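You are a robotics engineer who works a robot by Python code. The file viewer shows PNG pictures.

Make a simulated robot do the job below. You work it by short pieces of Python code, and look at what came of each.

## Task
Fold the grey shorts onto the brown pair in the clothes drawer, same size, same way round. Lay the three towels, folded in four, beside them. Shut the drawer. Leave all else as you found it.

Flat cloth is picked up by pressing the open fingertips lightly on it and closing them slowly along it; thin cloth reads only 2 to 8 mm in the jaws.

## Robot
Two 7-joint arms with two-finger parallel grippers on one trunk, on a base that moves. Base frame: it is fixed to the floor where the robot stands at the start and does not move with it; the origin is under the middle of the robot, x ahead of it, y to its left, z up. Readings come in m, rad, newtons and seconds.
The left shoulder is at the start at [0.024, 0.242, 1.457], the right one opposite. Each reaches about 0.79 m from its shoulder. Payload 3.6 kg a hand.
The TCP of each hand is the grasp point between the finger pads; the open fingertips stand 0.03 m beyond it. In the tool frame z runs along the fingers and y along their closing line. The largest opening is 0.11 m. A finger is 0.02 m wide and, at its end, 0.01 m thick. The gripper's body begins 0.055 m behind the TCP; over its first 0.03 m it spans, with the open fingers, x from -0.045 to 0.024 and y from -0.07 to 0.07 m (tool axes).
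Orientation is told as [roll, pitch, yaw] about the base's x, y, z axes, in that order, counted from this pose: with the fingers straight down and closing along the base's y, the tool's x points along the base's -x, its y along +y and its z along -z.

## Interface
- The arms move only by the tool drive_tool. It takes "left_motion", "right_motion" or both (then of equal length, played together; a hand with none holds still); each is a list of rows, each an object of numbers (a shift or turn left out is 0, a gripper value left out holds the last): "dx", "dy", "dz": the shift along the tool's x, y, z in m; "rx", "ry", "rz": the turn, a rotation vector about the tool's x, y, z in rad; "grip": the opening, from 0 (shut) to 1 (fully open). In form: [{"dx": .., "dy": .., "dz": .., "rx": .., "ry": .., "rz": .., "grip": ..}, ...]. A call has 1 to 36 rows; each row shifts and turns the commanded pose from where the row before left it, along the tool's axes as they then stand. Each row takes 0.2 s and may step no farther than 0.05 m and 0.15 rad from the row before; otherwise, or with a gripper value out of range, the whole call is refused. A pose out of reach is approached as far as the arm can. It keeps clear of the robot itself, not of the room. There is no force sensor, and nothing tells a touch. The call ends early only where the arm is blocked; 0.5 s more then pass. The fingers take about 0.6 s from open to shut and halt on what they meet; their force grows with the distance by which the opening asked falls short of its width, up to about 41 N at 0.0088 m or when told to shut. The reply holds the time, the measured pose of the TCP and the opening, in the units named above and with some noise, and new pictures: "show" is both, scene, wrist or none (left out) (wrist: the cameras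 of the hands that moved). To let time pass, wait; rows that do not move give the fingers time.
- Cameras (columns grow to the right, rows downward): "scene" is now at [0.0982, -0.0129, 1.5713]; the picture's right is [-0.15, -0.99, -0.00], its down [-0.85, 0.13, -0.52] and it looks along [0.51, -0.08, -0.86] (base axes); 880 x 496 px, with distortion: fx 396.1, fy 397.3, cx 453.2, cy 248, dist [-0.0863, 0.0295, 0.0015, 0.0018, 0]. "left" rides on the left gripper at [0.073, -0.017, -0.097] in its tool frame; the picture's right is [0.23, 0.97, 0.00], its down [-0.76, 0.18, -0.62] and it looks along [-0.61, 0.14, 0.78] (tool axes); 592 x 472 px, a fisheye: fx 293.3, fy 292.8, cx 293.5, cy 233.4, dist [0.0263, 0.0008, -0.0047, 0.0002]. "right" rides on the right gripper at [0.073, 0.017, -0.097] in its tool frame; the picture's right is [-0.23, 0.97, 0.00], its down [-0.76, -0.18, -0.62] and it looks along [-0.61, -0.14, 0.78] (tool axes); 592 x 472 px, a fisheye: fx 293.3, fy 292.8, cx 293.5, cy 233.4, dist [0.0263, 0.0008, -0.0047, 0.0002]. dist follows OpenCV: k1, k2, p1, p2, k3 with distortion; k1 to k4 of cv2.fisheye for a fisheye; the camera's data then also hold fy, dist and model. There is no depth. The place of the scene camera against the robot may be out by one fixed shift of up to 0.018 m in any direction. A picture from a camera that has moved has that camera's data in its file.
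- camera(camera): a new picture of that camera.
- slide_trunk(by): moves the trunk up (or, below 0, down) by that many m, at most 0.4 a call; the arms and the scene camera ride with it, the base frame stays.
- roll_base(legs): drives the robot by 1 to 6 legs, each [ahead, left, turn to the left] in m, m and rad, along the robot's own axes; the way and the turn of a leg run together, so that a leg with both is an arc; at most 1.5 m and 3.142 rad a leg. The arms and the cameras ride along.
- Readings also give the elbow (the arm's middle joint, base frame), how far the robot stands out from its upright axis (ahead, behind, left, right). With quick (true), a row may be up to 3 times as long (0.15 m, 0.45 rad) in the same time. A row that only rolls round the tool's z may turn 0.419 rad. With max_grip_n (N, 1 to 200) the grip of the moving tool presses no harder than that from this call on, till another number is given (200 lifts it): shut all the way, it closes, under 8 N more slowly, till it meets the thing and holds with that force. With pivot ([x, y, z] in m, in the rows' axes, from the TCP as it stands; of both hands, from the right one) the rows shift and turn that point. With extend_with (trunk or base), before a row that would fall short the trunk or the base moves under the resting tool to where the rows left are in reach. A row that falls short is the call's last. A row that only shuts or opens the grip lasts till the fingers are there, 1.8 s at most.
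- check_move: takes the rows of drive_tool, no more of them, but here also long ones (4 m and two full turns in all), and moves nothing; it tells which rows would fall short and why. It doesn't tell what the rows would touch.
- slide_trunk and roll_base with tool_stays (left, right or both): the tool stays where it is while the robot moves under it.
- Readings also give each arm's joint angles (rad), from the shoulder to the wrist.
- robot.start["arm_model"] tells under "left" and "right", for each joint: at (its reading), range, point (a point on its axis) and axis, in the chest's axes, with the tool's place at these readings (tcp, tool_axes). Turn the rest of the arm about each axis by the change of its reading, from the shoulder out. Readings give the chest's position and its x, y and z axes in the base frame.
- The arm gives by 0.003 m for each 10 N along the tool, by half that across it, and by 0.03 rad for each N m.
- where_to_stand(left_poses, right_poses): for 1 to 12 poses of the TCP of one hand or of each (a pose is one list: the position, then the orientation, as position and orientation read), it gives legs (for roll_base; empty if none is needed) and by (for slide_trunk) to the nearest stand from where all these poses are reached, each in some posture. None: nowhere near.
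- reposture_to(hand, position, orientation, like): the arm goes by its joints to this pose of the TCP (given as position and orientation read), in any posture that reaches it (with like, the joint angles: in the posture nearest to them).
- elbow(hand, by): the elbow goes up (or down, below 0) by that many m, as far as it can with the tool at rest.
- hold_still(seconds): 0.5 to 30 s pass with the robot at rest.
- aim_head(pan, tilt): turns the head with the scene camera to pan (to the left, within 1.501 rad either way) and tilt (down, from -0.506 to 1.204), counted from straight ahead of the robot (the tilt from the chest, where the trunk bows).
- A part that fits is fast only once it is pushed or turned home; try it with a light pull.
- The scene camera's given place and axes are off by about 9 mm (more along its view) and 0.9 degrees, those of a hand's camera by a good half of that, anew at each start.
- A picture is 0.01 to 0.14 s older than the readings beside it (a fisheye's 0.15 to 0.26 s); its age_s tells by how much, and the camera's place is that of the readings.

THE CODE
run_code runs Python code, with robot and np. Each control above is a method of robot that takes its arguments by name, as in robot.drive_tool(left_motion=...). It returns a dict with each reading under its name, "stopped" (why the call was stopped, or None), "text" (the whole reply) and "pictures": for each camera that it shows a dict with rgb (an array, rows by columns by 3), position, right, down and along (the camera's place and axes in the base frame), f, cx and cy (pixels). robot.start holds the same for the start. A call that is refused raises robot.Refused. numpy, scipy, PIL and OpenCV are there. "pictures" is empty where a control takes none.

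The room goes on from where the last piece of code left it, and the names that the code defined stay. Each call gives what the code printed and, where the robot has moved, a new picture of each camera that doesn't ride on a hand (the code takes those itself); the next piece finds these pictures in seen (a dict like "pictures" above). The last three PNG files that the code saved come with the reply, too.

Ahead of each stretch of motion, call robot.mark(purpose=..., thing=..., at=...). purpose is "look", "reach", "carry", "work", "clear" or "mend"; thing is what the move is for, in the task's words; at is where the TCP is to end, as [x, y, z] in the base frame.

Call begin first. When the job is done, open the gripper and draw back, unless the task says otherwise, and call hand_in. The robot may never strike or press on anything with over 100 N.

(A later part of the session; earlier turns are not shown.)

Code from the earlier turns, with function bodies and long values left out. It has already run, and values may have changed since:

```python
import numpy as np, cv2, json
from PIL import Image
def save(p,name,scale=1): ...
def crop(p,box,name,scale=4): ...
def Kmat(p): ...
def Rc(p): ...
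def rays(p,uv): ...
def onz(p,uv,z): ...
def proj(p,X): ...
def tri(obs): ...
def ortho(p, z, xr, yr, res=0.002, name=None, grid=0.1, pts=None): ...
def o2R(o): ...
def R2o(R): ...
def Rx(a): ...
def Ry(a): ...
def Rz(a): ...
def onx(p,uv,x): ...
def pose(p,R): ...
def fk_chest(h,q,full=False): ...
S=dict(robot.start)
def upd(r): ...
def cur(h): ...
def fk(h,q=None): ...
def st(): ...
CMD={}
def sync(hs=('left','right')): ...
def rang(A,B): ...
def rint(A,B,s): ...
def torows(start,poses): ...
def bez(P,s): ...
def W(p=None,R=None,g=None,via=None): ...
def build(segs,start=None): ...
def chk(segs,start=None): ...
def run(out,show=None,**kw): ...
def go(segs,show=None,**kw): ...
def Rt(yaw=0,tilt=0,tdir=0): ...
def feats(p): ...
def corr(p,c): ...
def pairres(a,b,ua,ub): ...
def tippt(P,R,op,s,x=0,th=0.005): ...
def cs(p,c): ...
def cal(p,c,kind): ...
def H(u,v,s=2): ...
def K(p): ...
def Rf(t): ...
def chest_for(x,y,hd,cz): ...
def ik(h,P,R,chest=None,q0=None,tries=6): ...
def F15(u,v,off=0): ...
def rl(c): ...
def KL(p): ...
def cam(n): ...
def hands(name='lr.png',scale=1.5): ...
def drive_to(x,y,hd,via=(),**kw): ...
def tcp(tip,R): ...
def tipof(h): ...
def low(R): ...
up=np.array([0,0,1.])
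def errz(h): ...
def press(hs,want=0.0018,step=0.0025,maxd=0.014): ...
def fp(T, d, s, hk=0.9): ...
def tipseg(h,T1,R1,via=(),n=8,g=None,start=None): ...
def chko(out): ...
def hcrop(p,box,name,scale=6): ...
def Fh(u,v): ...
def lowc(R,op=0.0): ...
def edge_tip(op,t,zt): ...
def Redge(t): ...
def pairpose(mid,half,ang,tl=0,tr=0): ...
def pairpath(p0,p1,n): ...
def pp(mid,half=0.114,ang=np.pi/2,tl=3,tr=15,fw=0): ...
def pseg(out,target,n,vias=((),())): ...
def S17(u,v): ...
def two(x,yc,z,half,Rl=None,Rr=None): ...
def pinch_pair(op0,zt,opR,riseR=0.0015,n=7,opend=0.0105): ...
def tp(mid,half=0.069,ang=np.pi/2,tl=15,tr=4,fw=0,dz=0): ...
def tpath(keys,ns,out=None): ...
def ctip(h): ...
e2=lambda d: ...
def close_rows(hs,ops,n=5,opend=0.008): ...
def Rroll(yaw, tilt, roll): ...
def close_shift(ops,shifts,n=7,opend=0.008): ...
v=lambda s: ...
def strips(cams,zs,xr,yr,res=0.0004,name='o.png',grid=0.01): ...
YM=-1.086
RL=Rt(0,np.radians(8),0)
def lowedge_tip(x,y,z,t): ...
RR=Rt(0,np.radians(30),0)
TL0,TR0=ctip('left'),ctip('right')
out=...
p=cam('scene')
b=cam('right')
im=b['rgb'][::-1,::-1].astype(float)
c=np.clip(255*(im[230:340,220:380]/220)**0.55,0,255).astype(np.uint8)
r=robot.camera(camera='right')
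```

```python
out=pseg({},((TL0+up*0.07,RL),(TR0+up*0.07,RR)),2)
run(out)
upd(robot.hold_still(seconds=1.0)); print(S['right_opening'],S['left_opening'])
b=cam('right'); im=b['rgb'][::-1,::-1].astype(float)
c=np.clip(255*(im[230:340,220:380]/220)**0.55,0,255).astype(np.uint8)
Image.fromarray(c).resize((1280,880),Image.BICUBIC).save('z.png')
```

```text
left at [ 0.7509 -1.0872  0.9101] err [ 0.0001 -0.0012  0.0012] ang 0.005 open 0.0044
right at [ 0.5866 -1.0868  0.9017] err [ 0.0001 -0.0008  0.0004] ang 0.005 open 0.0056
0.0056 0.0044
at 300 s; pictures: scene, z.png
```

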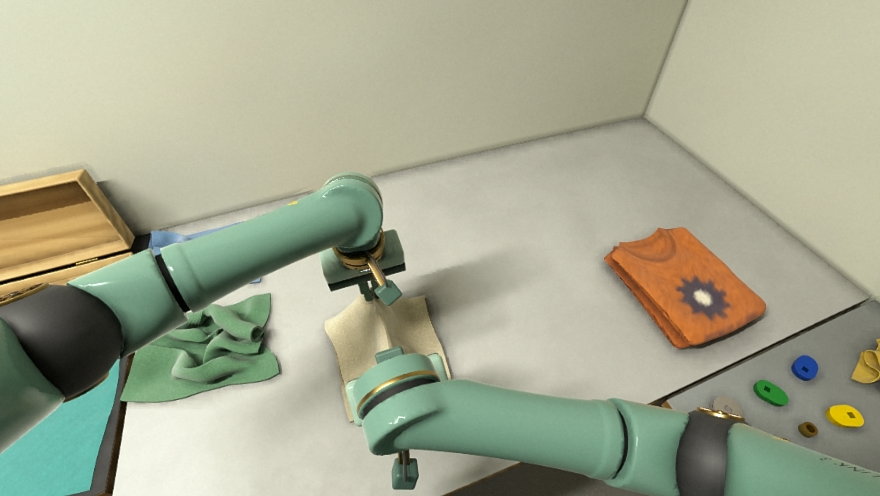

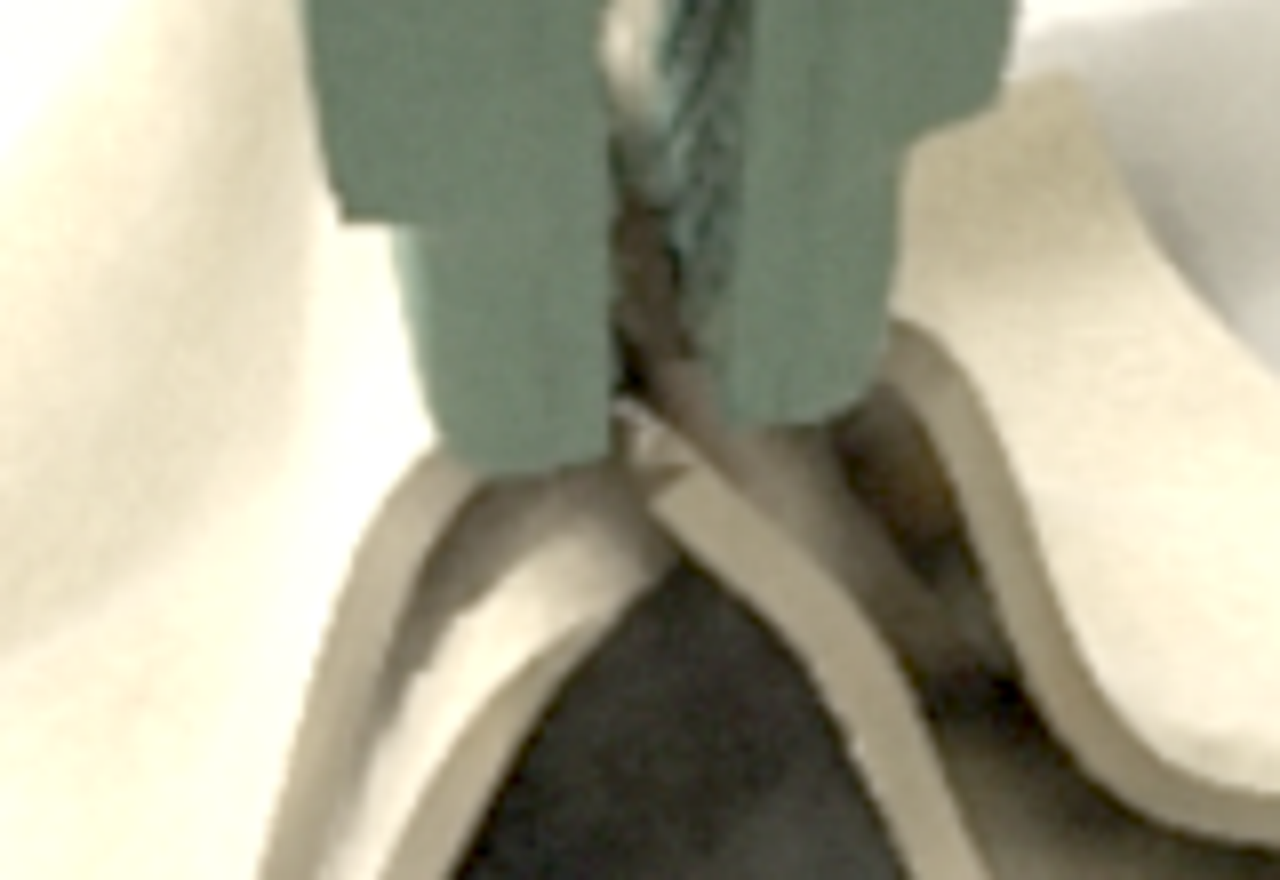

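```python
out=pseg({},((TL0+[-0.03,0,0.18],RL),(TR0+[-0.03,0,0.18],RR)),6,([TL0+up*0.14],[TR0+up*0.14]))
if chko(out): run(out)
a,b=hands(); p=cam('scene'); crop(p,(260,180,520,440),'z.png',4); st()
```

```text
chk n=6: every row is in reach
left at [ 0.7208 -1.0863  1.02  ] err [-0.     -0.0003  0.0011] ang 0.007 open 0.0044
right at [ 0.5564 -1.087   1.0122] err [-0.0001 -0.001   0.0009] ang 0.005 open 0.0056
left [ 0.7208 -1.0863  1.02  ] [ 0.    -0.136  0.006] open 0.0044 q [ 1.25  0.34 -1.36  1.57  1.73 -1.99  2.07] elb [ 0.62 -0.81  1.2 ]
right [ 0.5564 -1.087   1.0122] [ 0.003 -0.525  0.002] open 0.0056 q [ 0.41  0.02 -1.07  2.14  0.91 -2.51  1.8 ] elb [ 0.33 -1.29  1.02]
t 301.4 base [0.2339, -1.0377, -0.246] chest [0.2524, -1.0428, 1.3054] [0.9682, -0.2421, -0.0625] out [0.53, 0.32, 0.39, 0.31] trunk [-0.419, 0.344]
at 302 s; pictures: scene, lr.png, z.png
```

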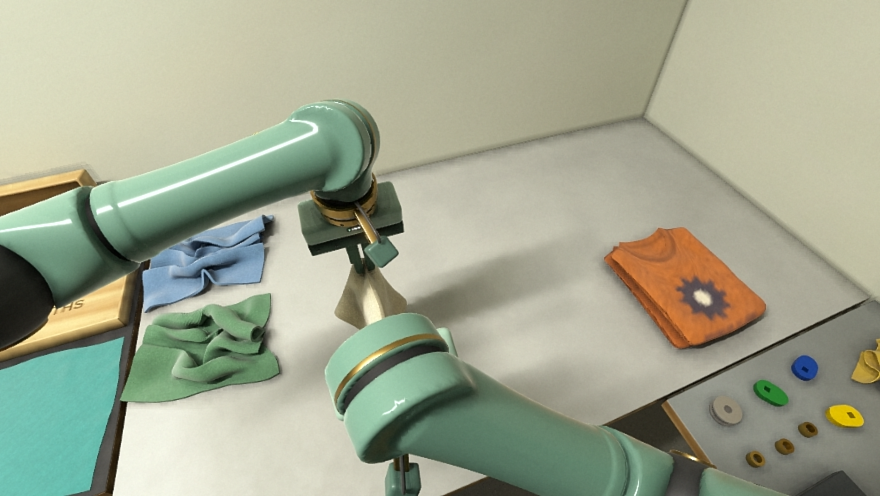

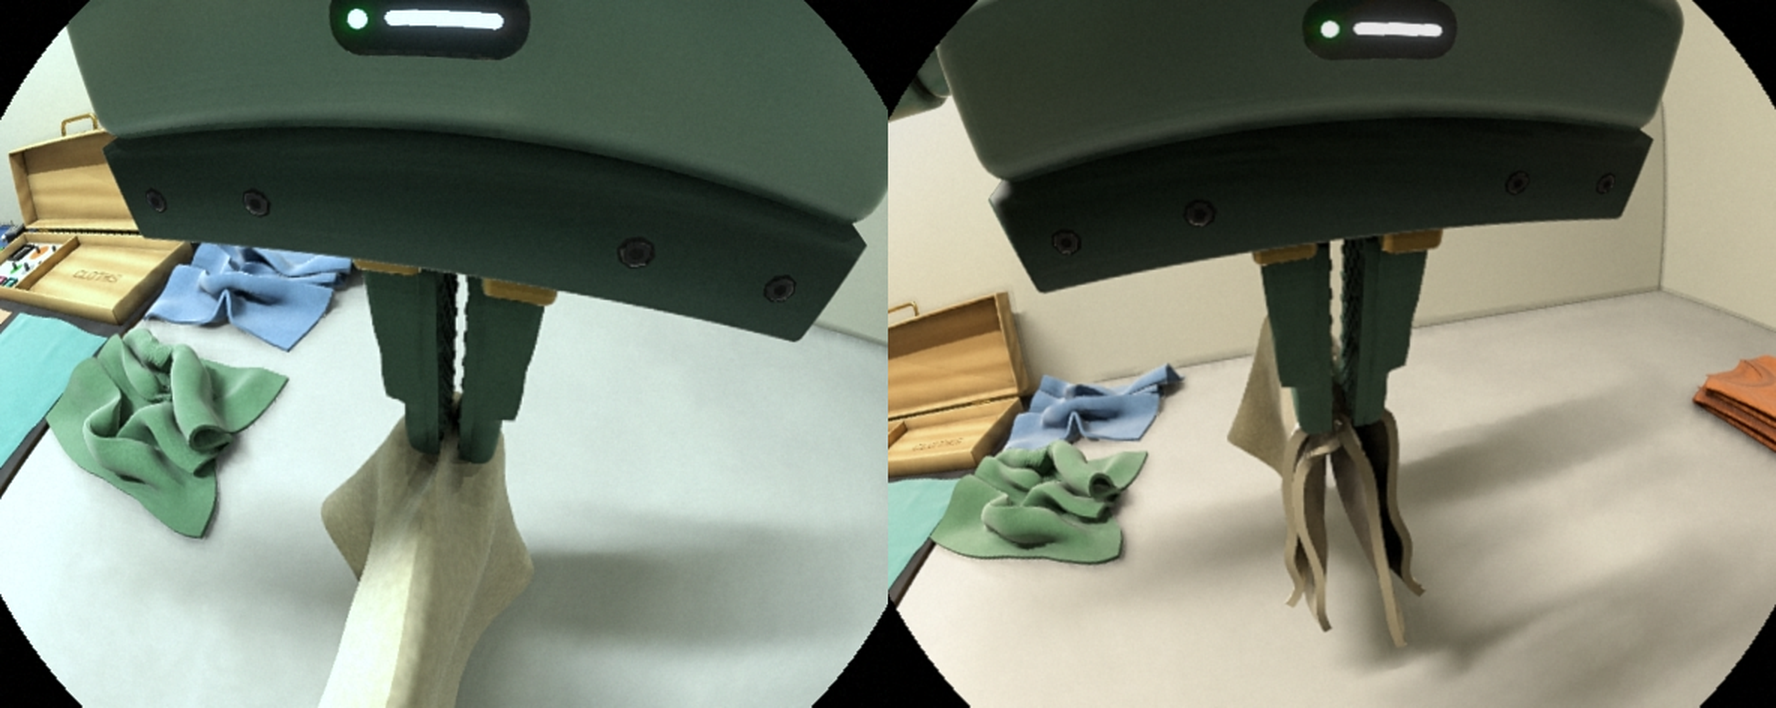

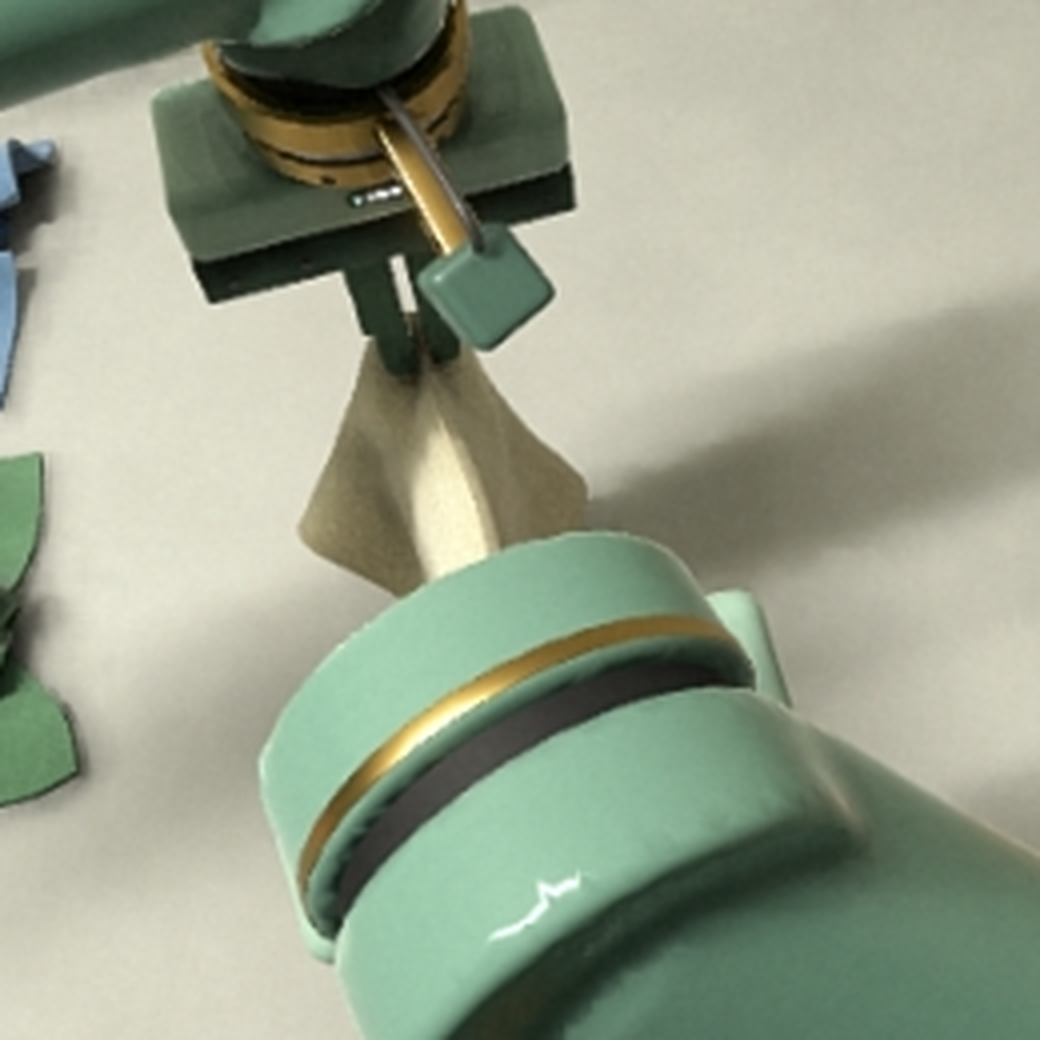

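```python
robot.mark(purpose='carry',thing='cream towel to the drawer',at=[0.39,-0.53,1.01])
drive_to(-0.02,-0.53,-0.246,via=[(-0.02,-0.86,-0.246)])
upd(robot.aim_head(pan=0.25,tilt=1.1)); sync()
a,b=hands(); p=cam('scene'); save(p,'s.png',1.5); st()
```

```text
[] base [-0.0364, -0.5311, -0.244]
left [ 0.4561 -0.579   1.0197] [ 0.    -0.136  0.007] open 0.0044 q [ 1.25  0.34 -1.36  1.57  1.73 -1.99  2.07] elb [ 0.36 -0.3   1.2 ]
right [ 0.2918 -0.5796  1.0123] [ 0.003 -0.524  0.004] open 0.0056 q [ 0.41  0.02 -1.07  2.14  0.91 -2.51  1.8 ] elb [ 0.07 -0.78  1.02]
t 308.6 base [-0.0364, -0.5314, -0.244] chest [-0.0123, -0.5362, 1.3056] [0.9688, -0.2399, -0.0626] out [0.53, 0.28, 0.39, 0.31] trunk [-0.419, 0.344]
at 309 s; pictures: scene, lr.png, s.png
```

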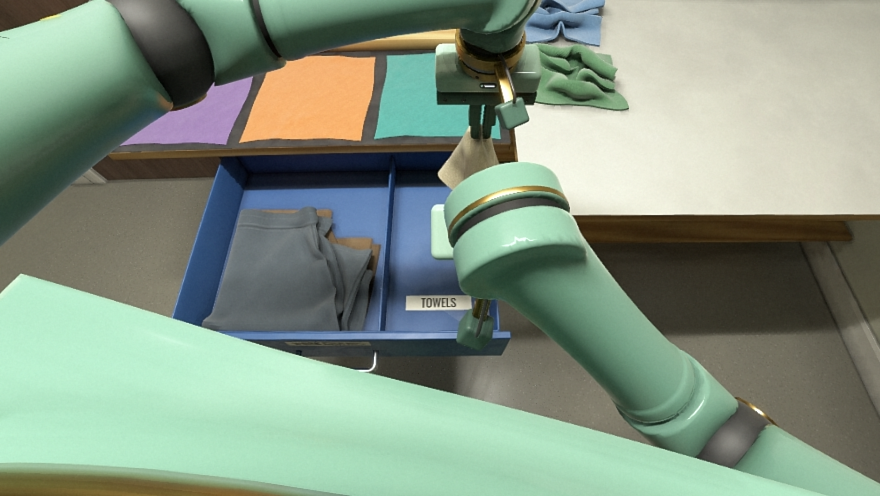

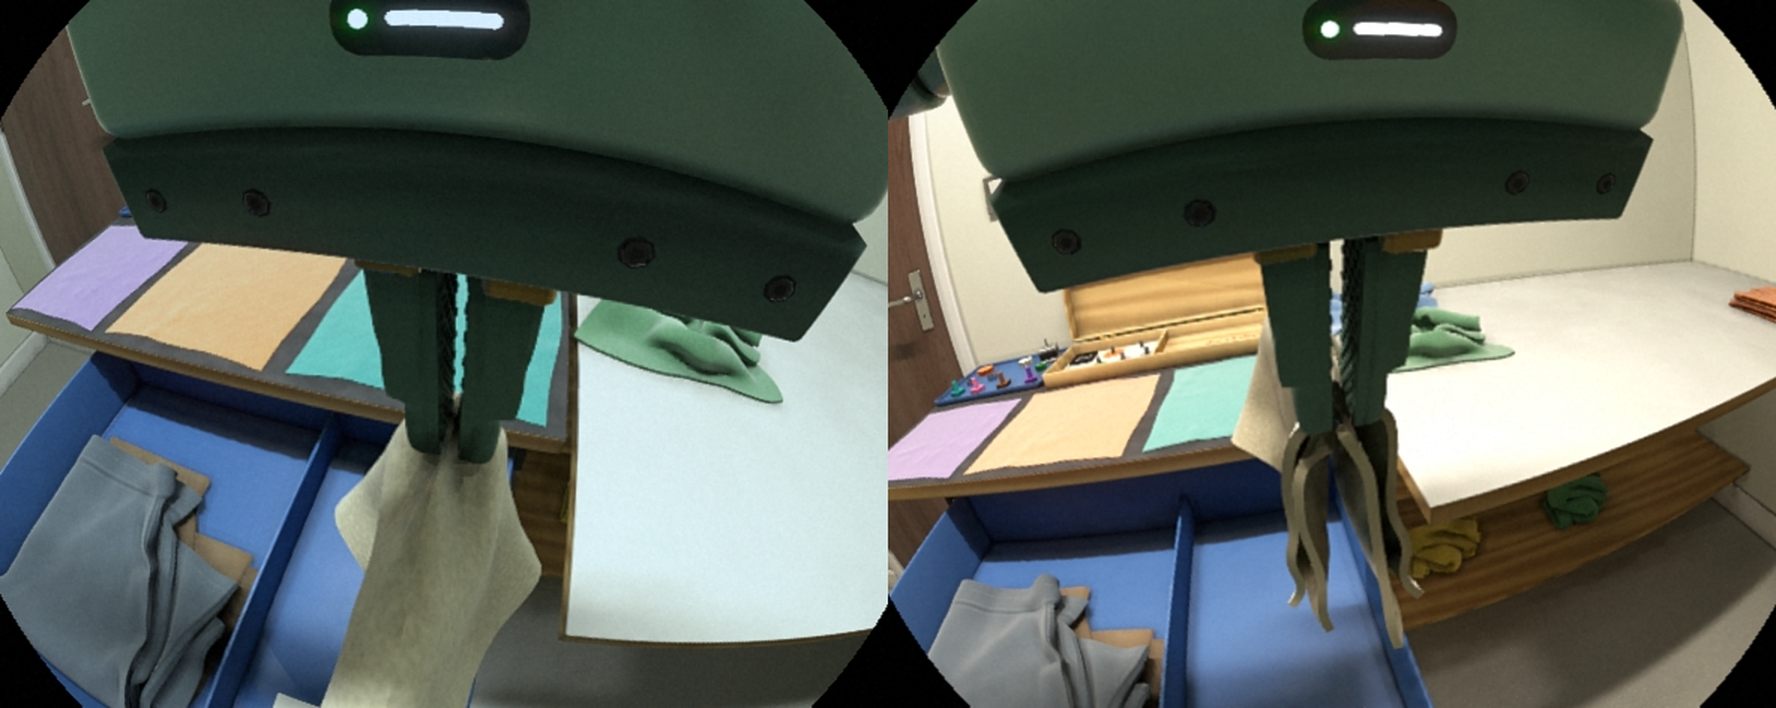

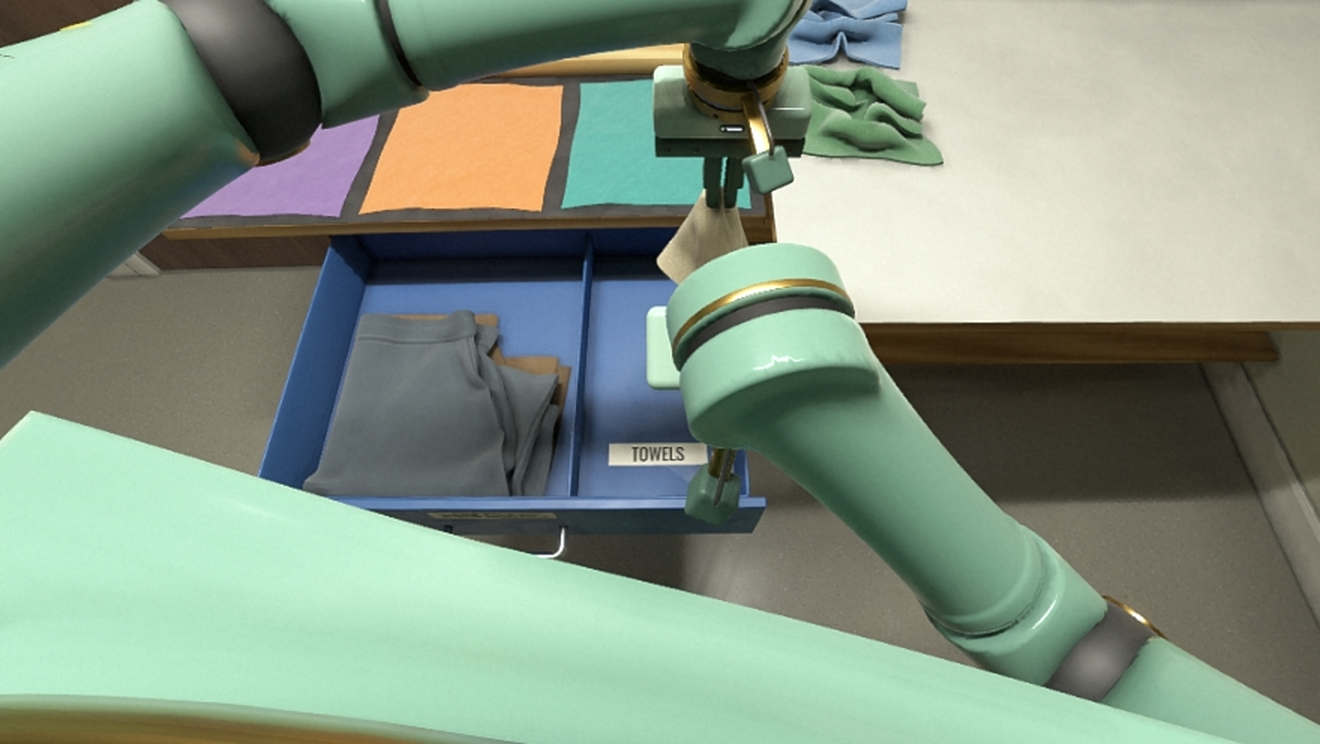

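```python
strips([p,a,b],[0.635,0.76],(0.18,0.68),(-0.70,-0.33),res=0.0008,grid=0.05)
for nm,obs in dict(divback=[(p,(589/1.5,234/1.5)),(a,F15(331,414)),(b,F15(1183,496,888))],
                   benchR=[(p,(772/1.5,221/1.5)),(a,F15(568,441))],
                   tablecorner=[(a,F15(567,636)),(b,F15(1428,510,888))]).items():
    print(nm,tri(obs))
```

```text
divback (array([ 0.6494, -0.4074,  0.7046]), [array([-0.9, -0.5]), array([ 0.4, -0.8]), array([-1.2,  0.3])])
benchR (array([ 0.7304, -0.6919,  0.6404]), [array([-0.3,  0.1]), array([-0.4,  0.1])])
tablecorner (array([ 0.4453, -0.6679,  0.7947]), [array([2.6, 0.6]), array([-2. ,  0.6])])
at 309 s; pictures: o.png
```

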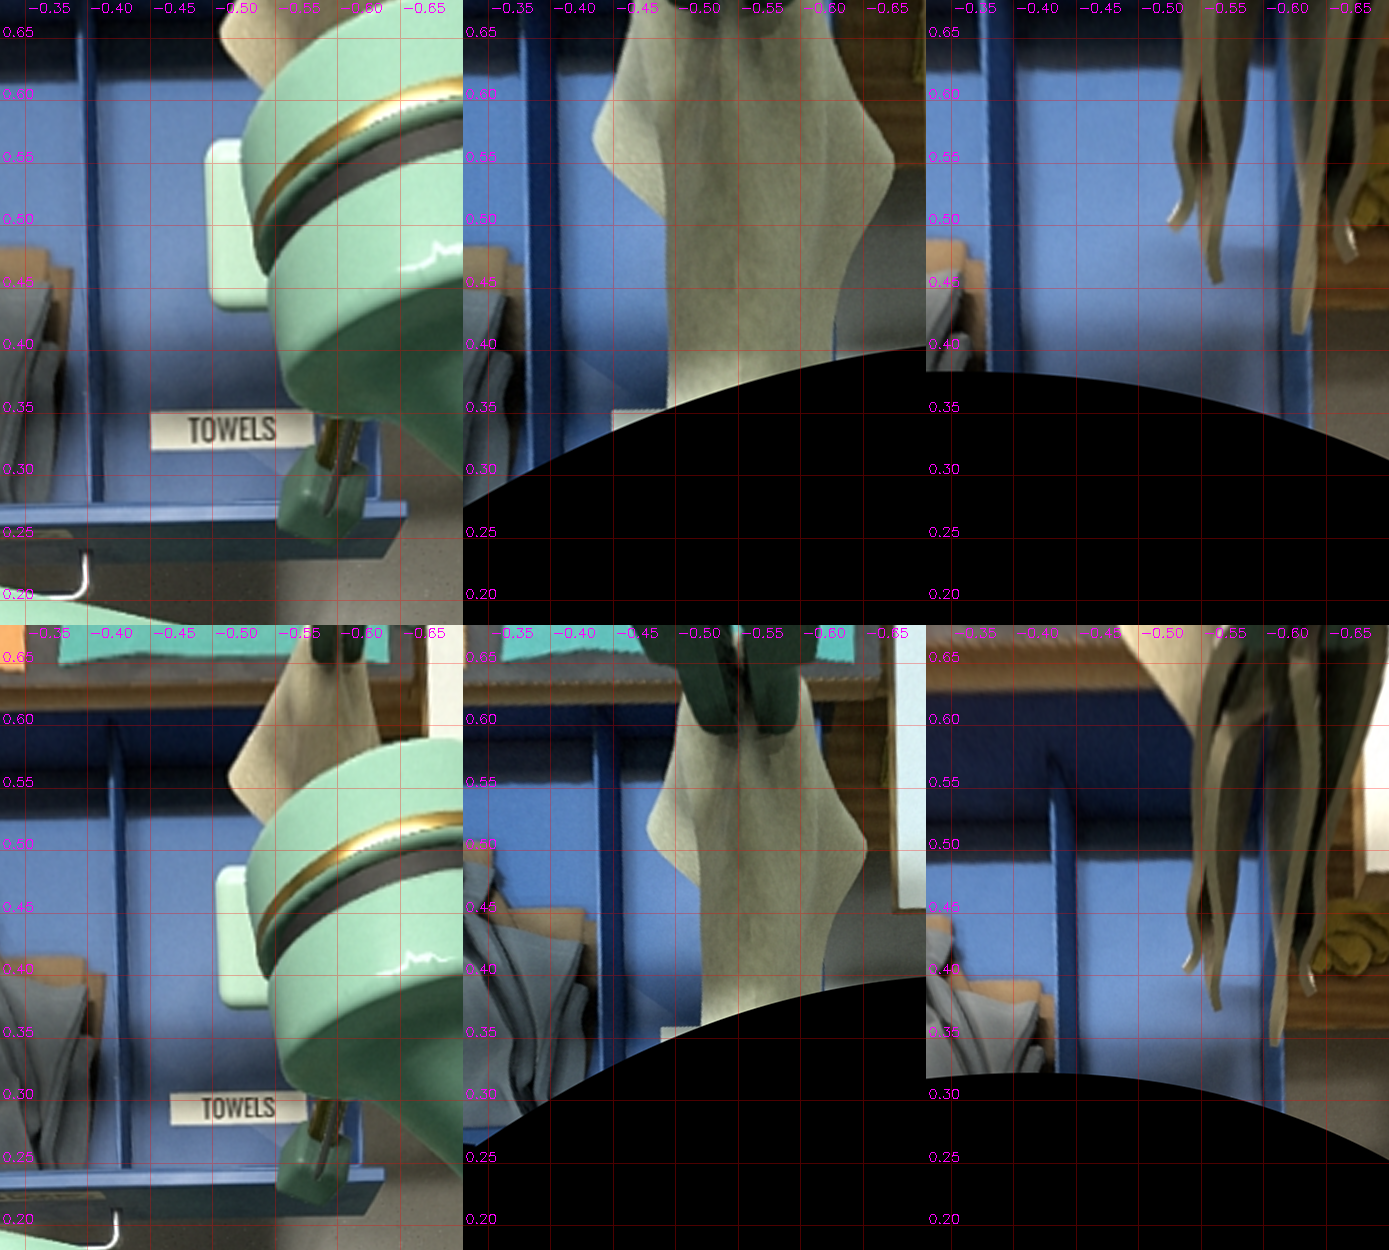

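```python
SP=TL0[0]-TR0[0]; DZ=TL0[2]-TR0[2]; print(SP,DZ)
def fa(xn,y,z,tn=30,tf=8,lean=0,sp=None,skew=0):
    """fore-aft pair: left hand far, right hand near; lean>0: tops lean to the left"""
    sp=SP if sp is None else sp; Q=Rx(-np.radians(lean))
    return (np.array([xn+sp,y+skew,z+DZ]),Q@Rt(0,np.radians(tf),0)),(np.array([xn,y,z]),Q@Rt(0,np.radians(tn),0))
print(fa(0.4,0,0,lean=20)[1][1][:,2])
XN=0.403
robot.mark(purpose='carry',thing='cream towel to the drawer',at=[XN,-0.53,0.86])
out=pseg({},fa(XN,-0.53,0.98,28,10),5)
if chko(out):
    run(out)
    r=upd(robot.slide_trunk(by=-0.15)); print([l for l in r['text'].split('\n') if any(w in l for w in('reach','block','short','backed'))]); sync(); st()
    print(tipof('left'),tipof('right'))
    a,b=hands()
```

```text
0.15353974596215558 0.0039000000000000146
[ 0.5    -0.2962 -0.8138]
chk n=5: every row is in reach
left at [ 0.5518 -0.5292  1.0138] err [0.0005 0.0008 0.0004] ang 0.002 open 0.0044
right at [ 0.3892 -0.5296  1.0059] err [ 0.0003  0.0004 -0.0006] ang 0.006 open 0.0056
[]
left [ 0.5518 -0.529   0.8646] [ 0.    -0.173  0.   ] open 0.0044 q [ 1.34  0.47 -1.29  1.51  1.66 -1.92  1.84] elb [ 0.39 -0.27  1.04]
right [ 0.3891 -0.5286  0.8567] [ 0.    -0.492  0.   ] open 0.0056 q [ 0.68 -0.18 -1.08  1.78  0.86 -2.34  1.73] elb [ 0.16 -0.74  0.89]
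t 313.1 base [-0.0364, -0.5314, -0.244] chest [0.0278, -0.546, 1.1553] [0.9553, -0.2365, -0.1773] out [0.6, 0.28, 0.43, 0.3] trunk [-0.269, 0.494]
[ 0.557 -0.529  0.835] [ 0.4033 -0.5286  0.8303]
at 313 s; pictures: scene, lr.png
```

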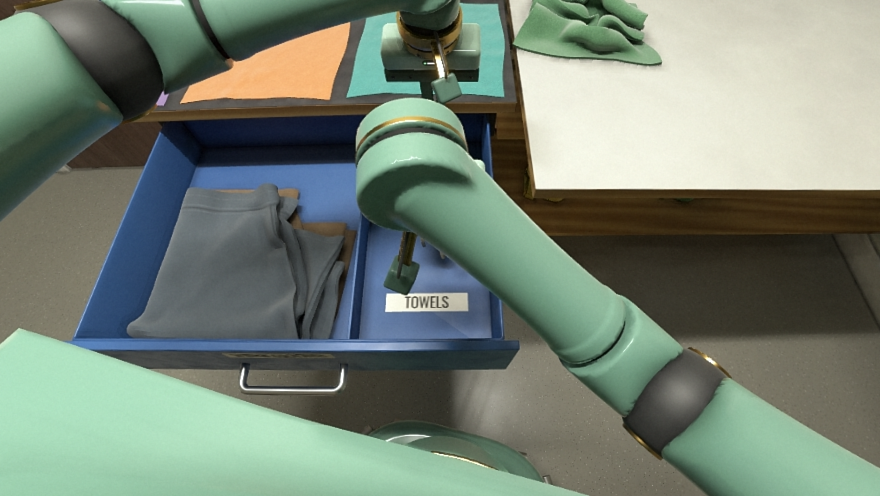

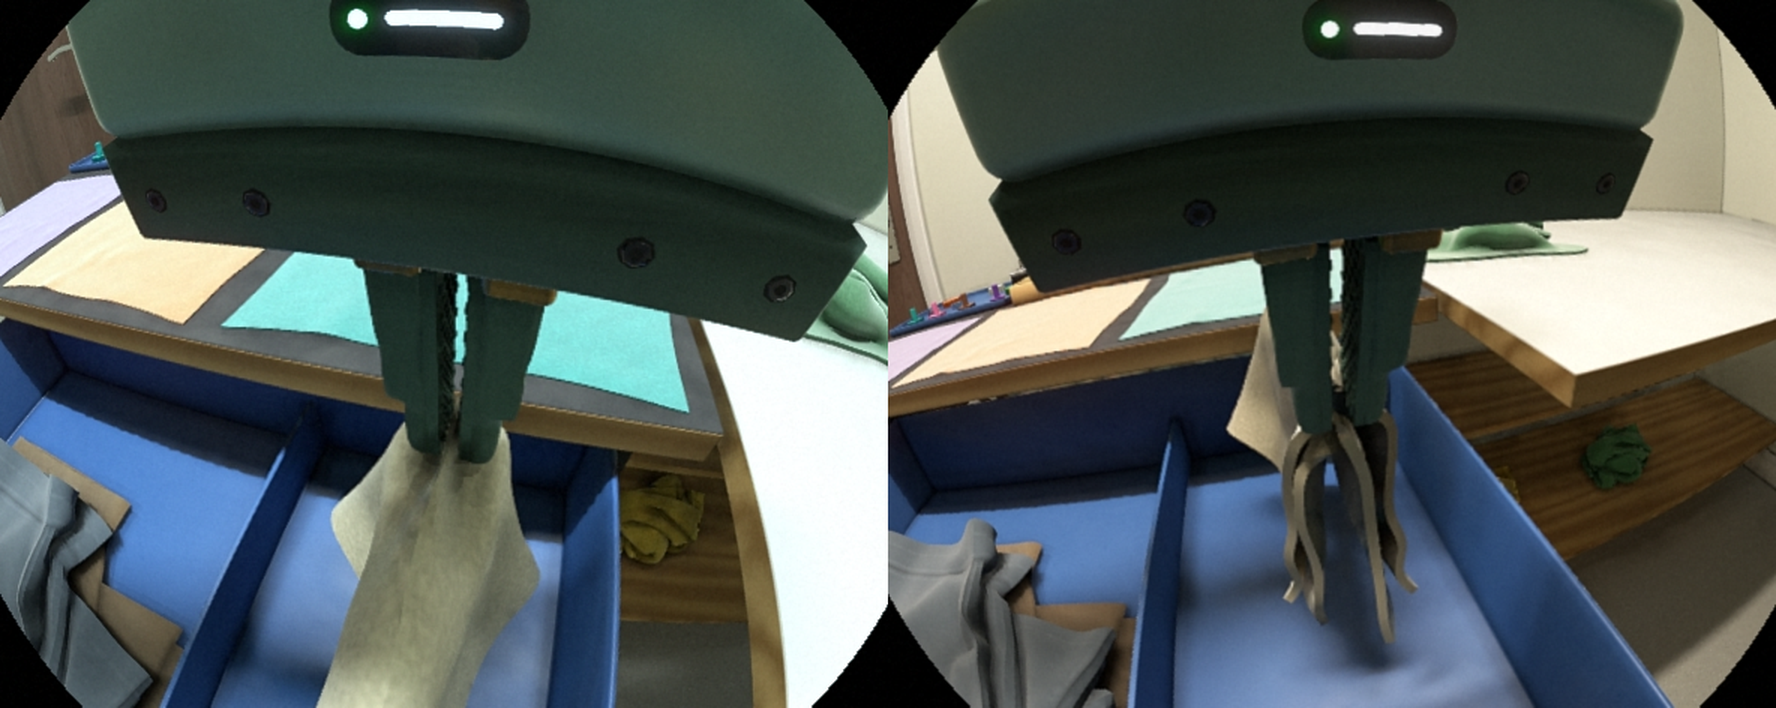

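```python
for h,(T,R) in zip(('left','right'),fa(XN,-0.529,0.8303,28,10)): print(h,(tcp(T,R)-CMD[h][0]).round(4))
robot.mark(purpose='carry',thing='cream towel, lay it in the drawer',at=[XN,-0.46,0.72])
out=pseg({},fa(XN,-0.587,0.772,27,10),5)
if chko(out):
    run(out); a,b=hands()
```

```text
left [-0.0005  0.     -0.0009]
right [-0.0002 -0.0004  0.0001]
chk n=5: every row is in reach
left at [ 0.5512 -0.587   0.8043] err [-0.0001  0.     -0.0011] ang 0.002 open 0.0044
right at [ 0.3887 -0.588   0.7988] err [-0.0007 -0.001   0.0001] ang 0.006 open 0.0056
at 315 s; pictures: scene, lr.png
```

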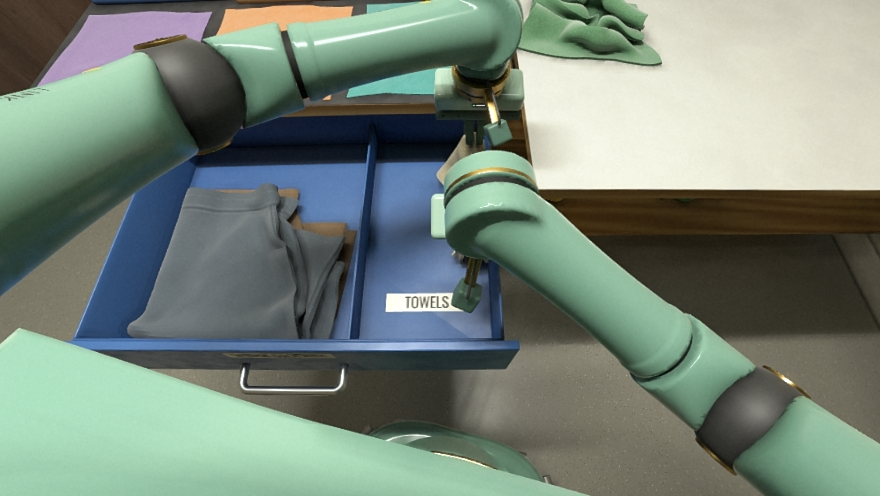

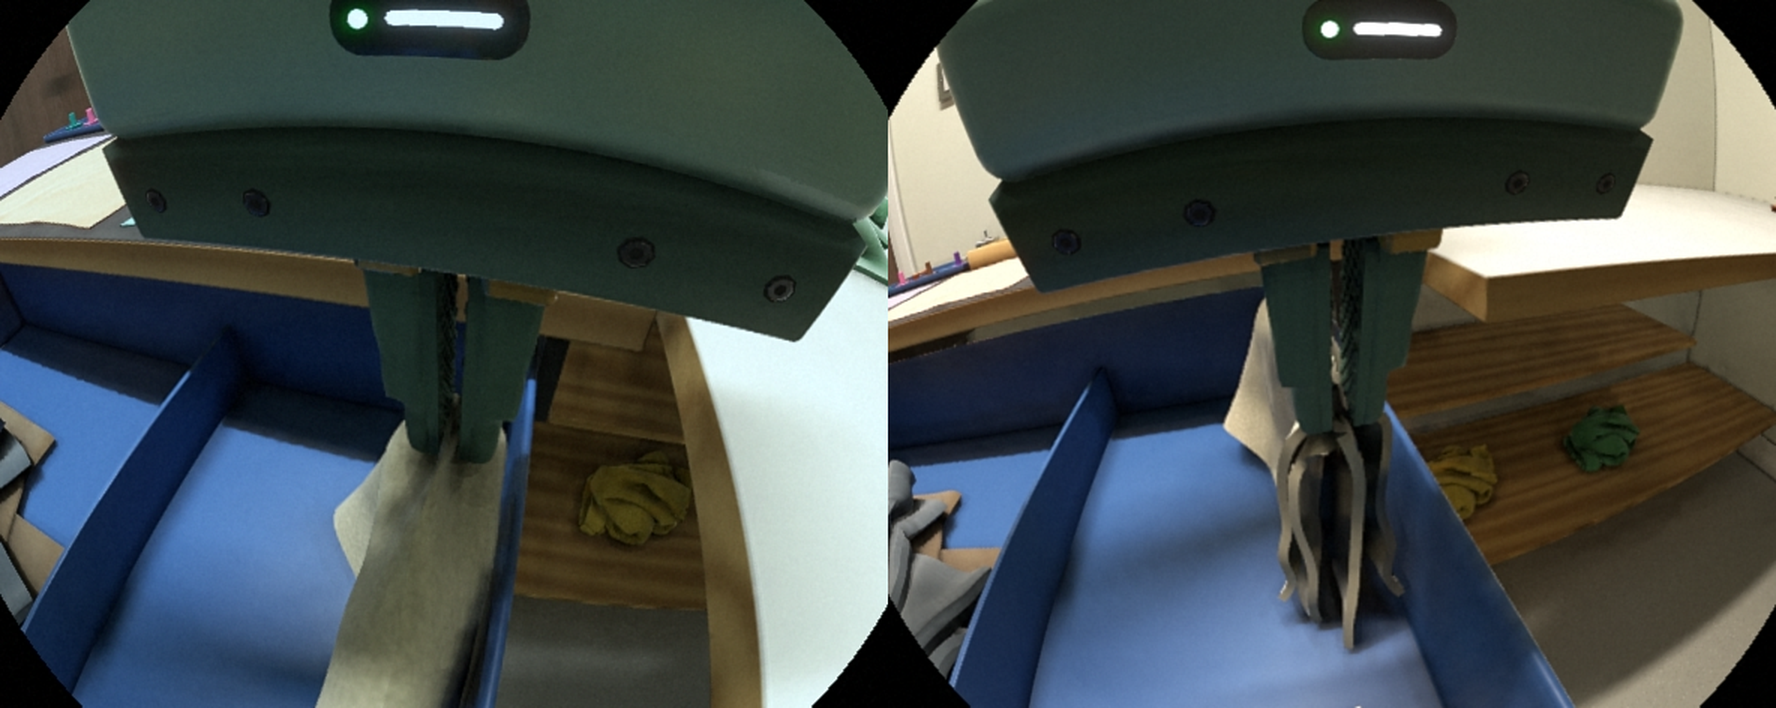

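```python
print(tri([(a,F15(333,515)),(b,F15(1224,427,888))]))
out=pseg({},fa(XN,-0.583,0.756,26,10,lean=22),4)
pseg(out,fa(XN,-0.525,0.745,25,10,lean=24),3)
full={h:list(out[h]) for h in out}
pseg(full,fa(XN,-0.46,0.697,22,10,lean=20),4)
if chko(full):
    run(out); a,b=hands()
```

```text
(array([ 0.5615, -0.5256,  0.6715]), [array([2.8, 1.4]), array([-2.1, -0.4])])
chk n=11: right hand would fall short: row 9, 10, 11 (row 9: joint 2 at its end (1 is at the shoulder); short by 0.01 m and 0.017 rad; no clear posture reaches the last pose from here; it does with the base 0.071 m ahead and 0.071 to the left; it does with the tool turned by [0.244, 0.035, 0.087] rad about the base axes; with extend_with the robot looks for a place from which the rows are in reach)
at 316 s; pictures: scene
```

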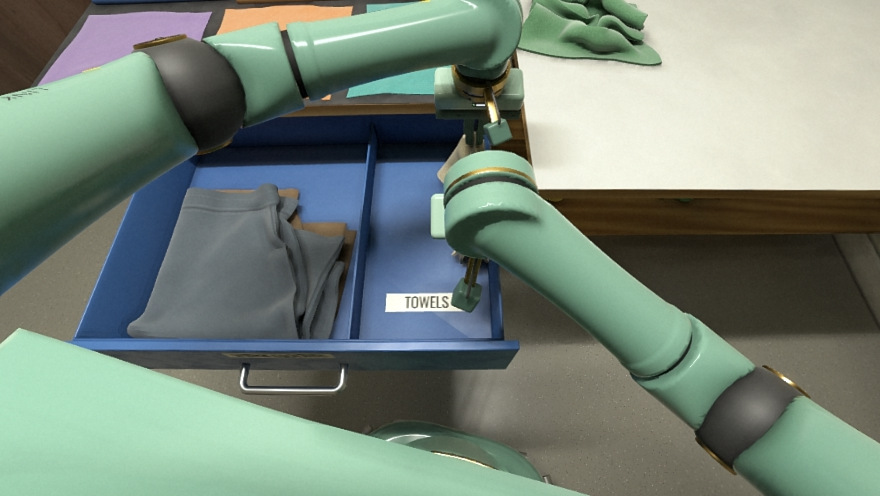

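```python
def fa(xn,y,z,tn=30,tf=8,ll=0,lr=0,sp=None,skew=0,dz=None):
    sp=SP if sp is None else sp; dz=DZ if dz is None else dz
    return (np.array([xn+sp,y+skew,z+dz]),Rx(-np.radians(ll))@Rt(0,np.radians(tf),0)),(np.array([xn,y,z]),Rx(-np.radians(lr))@Rt(0,np.radians(tn),0))
out=pseg({},fa(XN,-0.583,0.756,26,10,32,5,dz=0),5)
full={h:list(out[h]) for h in out}
pseg(full,fa(XN,-0.525,0.742,25,10,32,5,dz=-0.004),3)
pseg(full,fa(XN,-0.46,0.697,23,10,28,4,dz=0),4)
if chko(full):
    run(out); a,b=hands()
```

```text
chk n=12: every row is in reach
left at [ 0.5511 -0.5674  0.7802] err [-0.0002 -0.0001 -0.0009] ang 0.006 open 0.0041
right at [ 0.3894 -0.5812  0.7826] err [-0.0004 -0.0006 -0.0003] ang 0.003 open 0.0056
at 318 s; pictures: scene, lr.png
```

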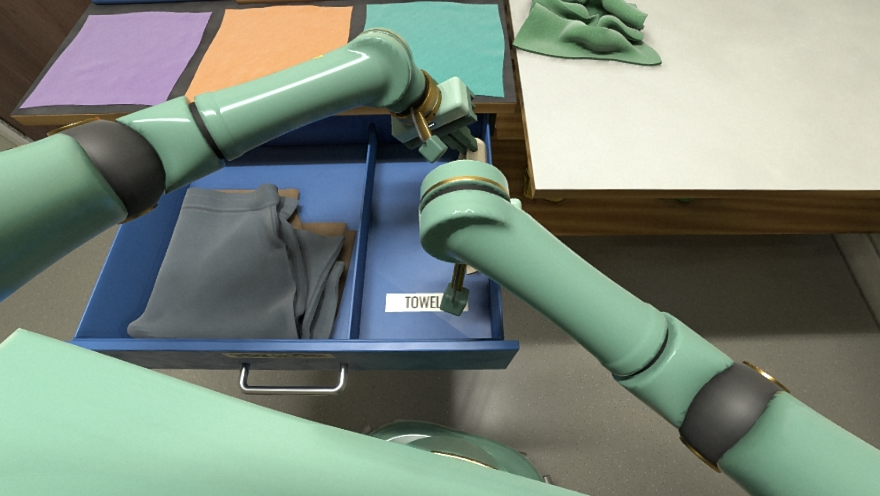

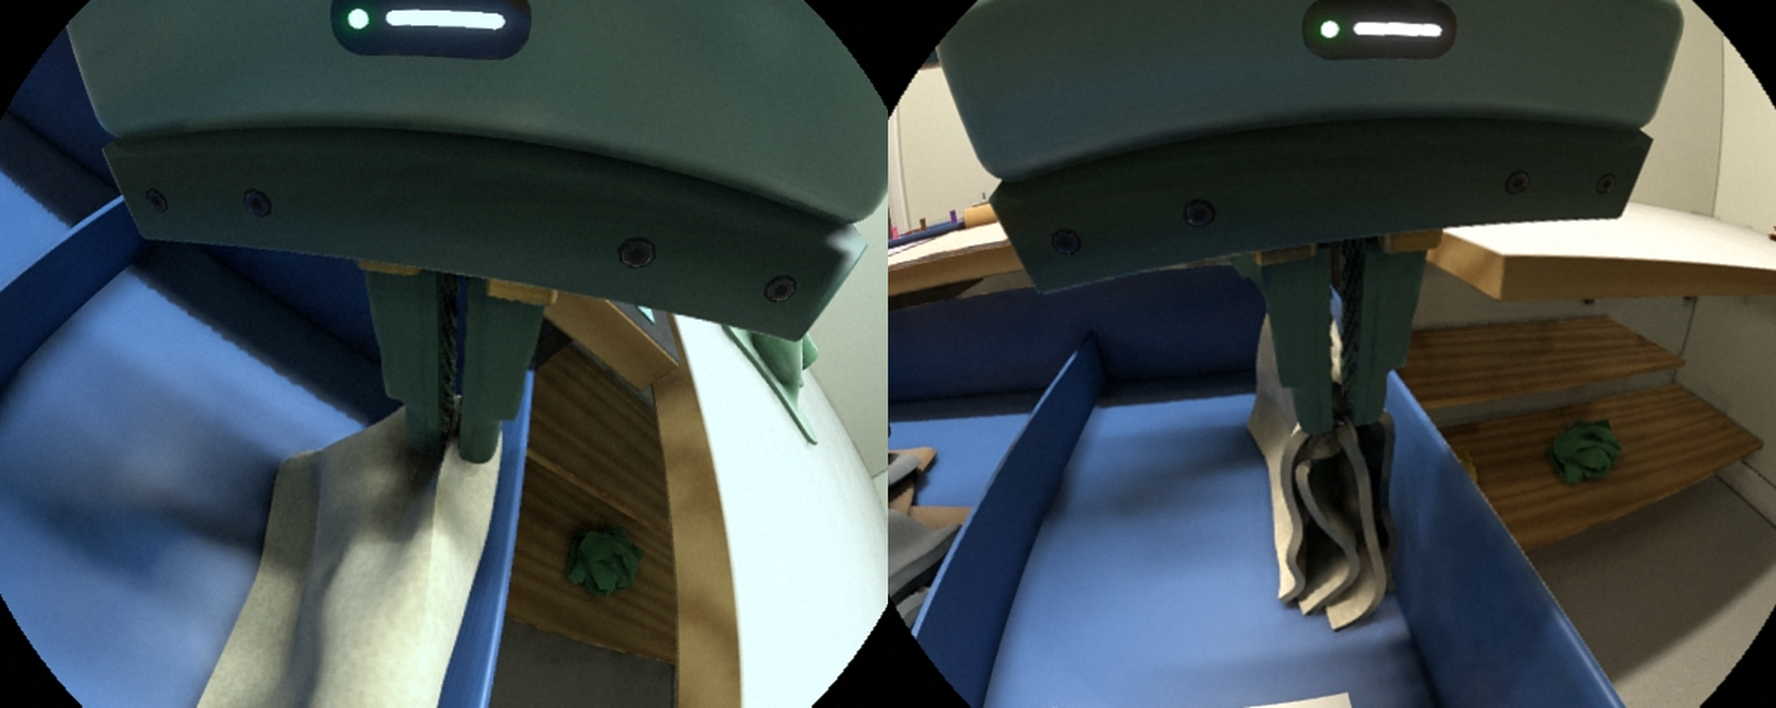

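```python
out=pseg({},fa(XN,-0.555,0.768,26,10,32,5,dz=-0.004),2)
pseg(out,fa(XN,-0.515,0.760,25,10,32,5,dz=-0.006),2)
pseg(out,fa(XN,-0.485,0.742,24,10,32,5,dz=-0.006),2)
if chko(out):
    run(out); a,b=hands()
```

```text
chk n=6: every row is in reach
left at [ 0.5522 -0.469   0.7599] err [ 0.0009  0.0003 -0.0012] ang 0.004 open 0.0041
right at [ 0.3902 -0.4828  0.7693] err [-0.0006 -0.0002 -0.    ] ang 0.003 open 0.0056
at 320 s; pictures: scene, lr.png
```

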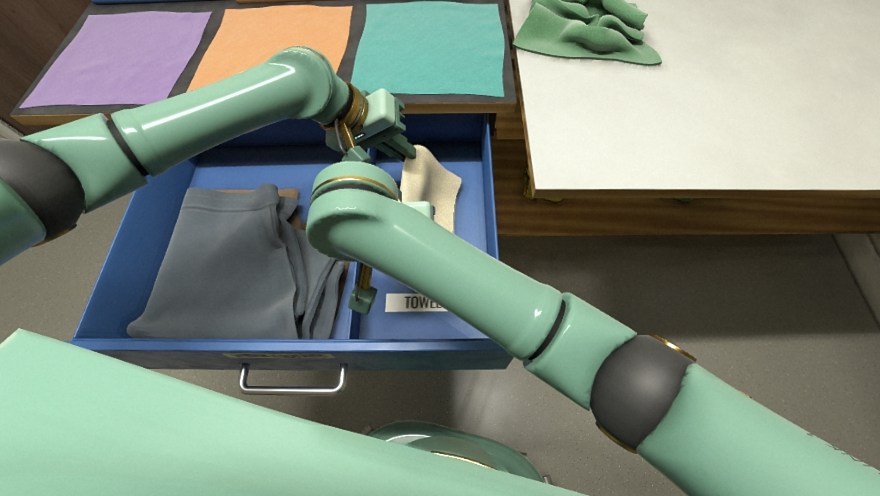

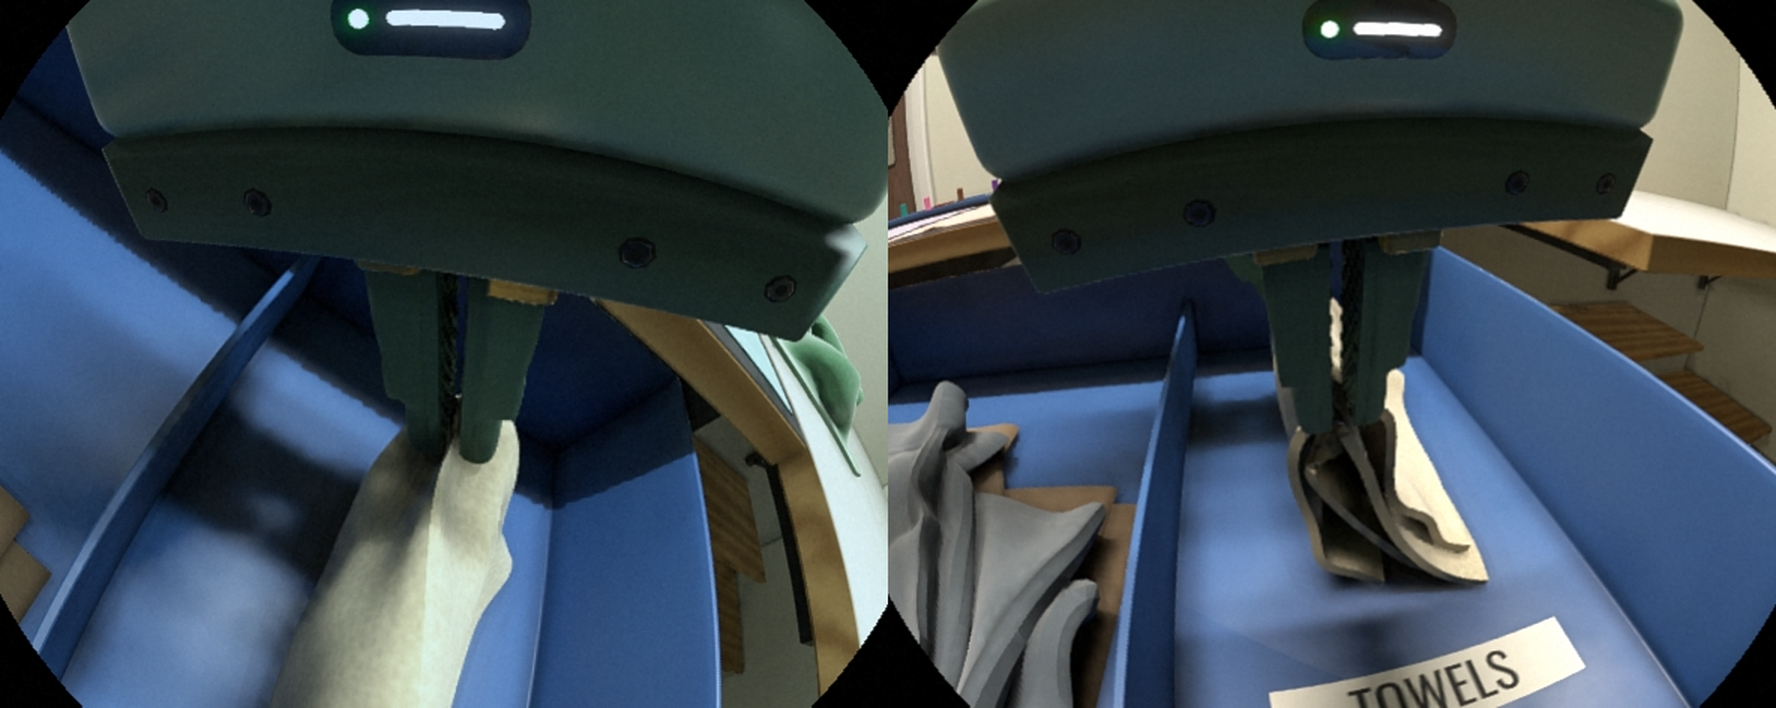

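```python
for n_,uv,z in (('bottom corner',(1383,581),0.641),('bottom bend',(1322,568),0.645),('inner corner',(1487,581),0.643),('top corner',(1468,548),0.65),('top far',(1410,430),0.645)):
    print(n_,onz(b,F15(*uv,888),z))
print('far corner',onz(a,F15(512,565),0.645), onz(seen['scene'] if False else cam('scene'),(462,180),0.645))
im=b['rgb'][::-1,::-1].astype(float)
c=np.clip(255*(im[230:410,230:430]/220)**0.6,0,255).astype(np.uint8)
Image.fromarray(c).resize((1200,1080),Image.BICUBIC).save('z.png')
```

```text
bottom corner [[ 0.3975 -0.5078  0.641 ]]
bottom bend [[ 0.4085 -0.4801  0.645 ]]
inner corner [[ 0.3823 -0.5561  0.643 ]]
top corner [[ 0.3999 -0.5518  0.65  ]]
top far [[ 0.5083 -0.5587  0.645 ]]
far corner [[ 0.569 -0.588  0.645]] [[ 0.5666 -0.5729  0.645 ]]
at 320 s; pictures: z.png
```

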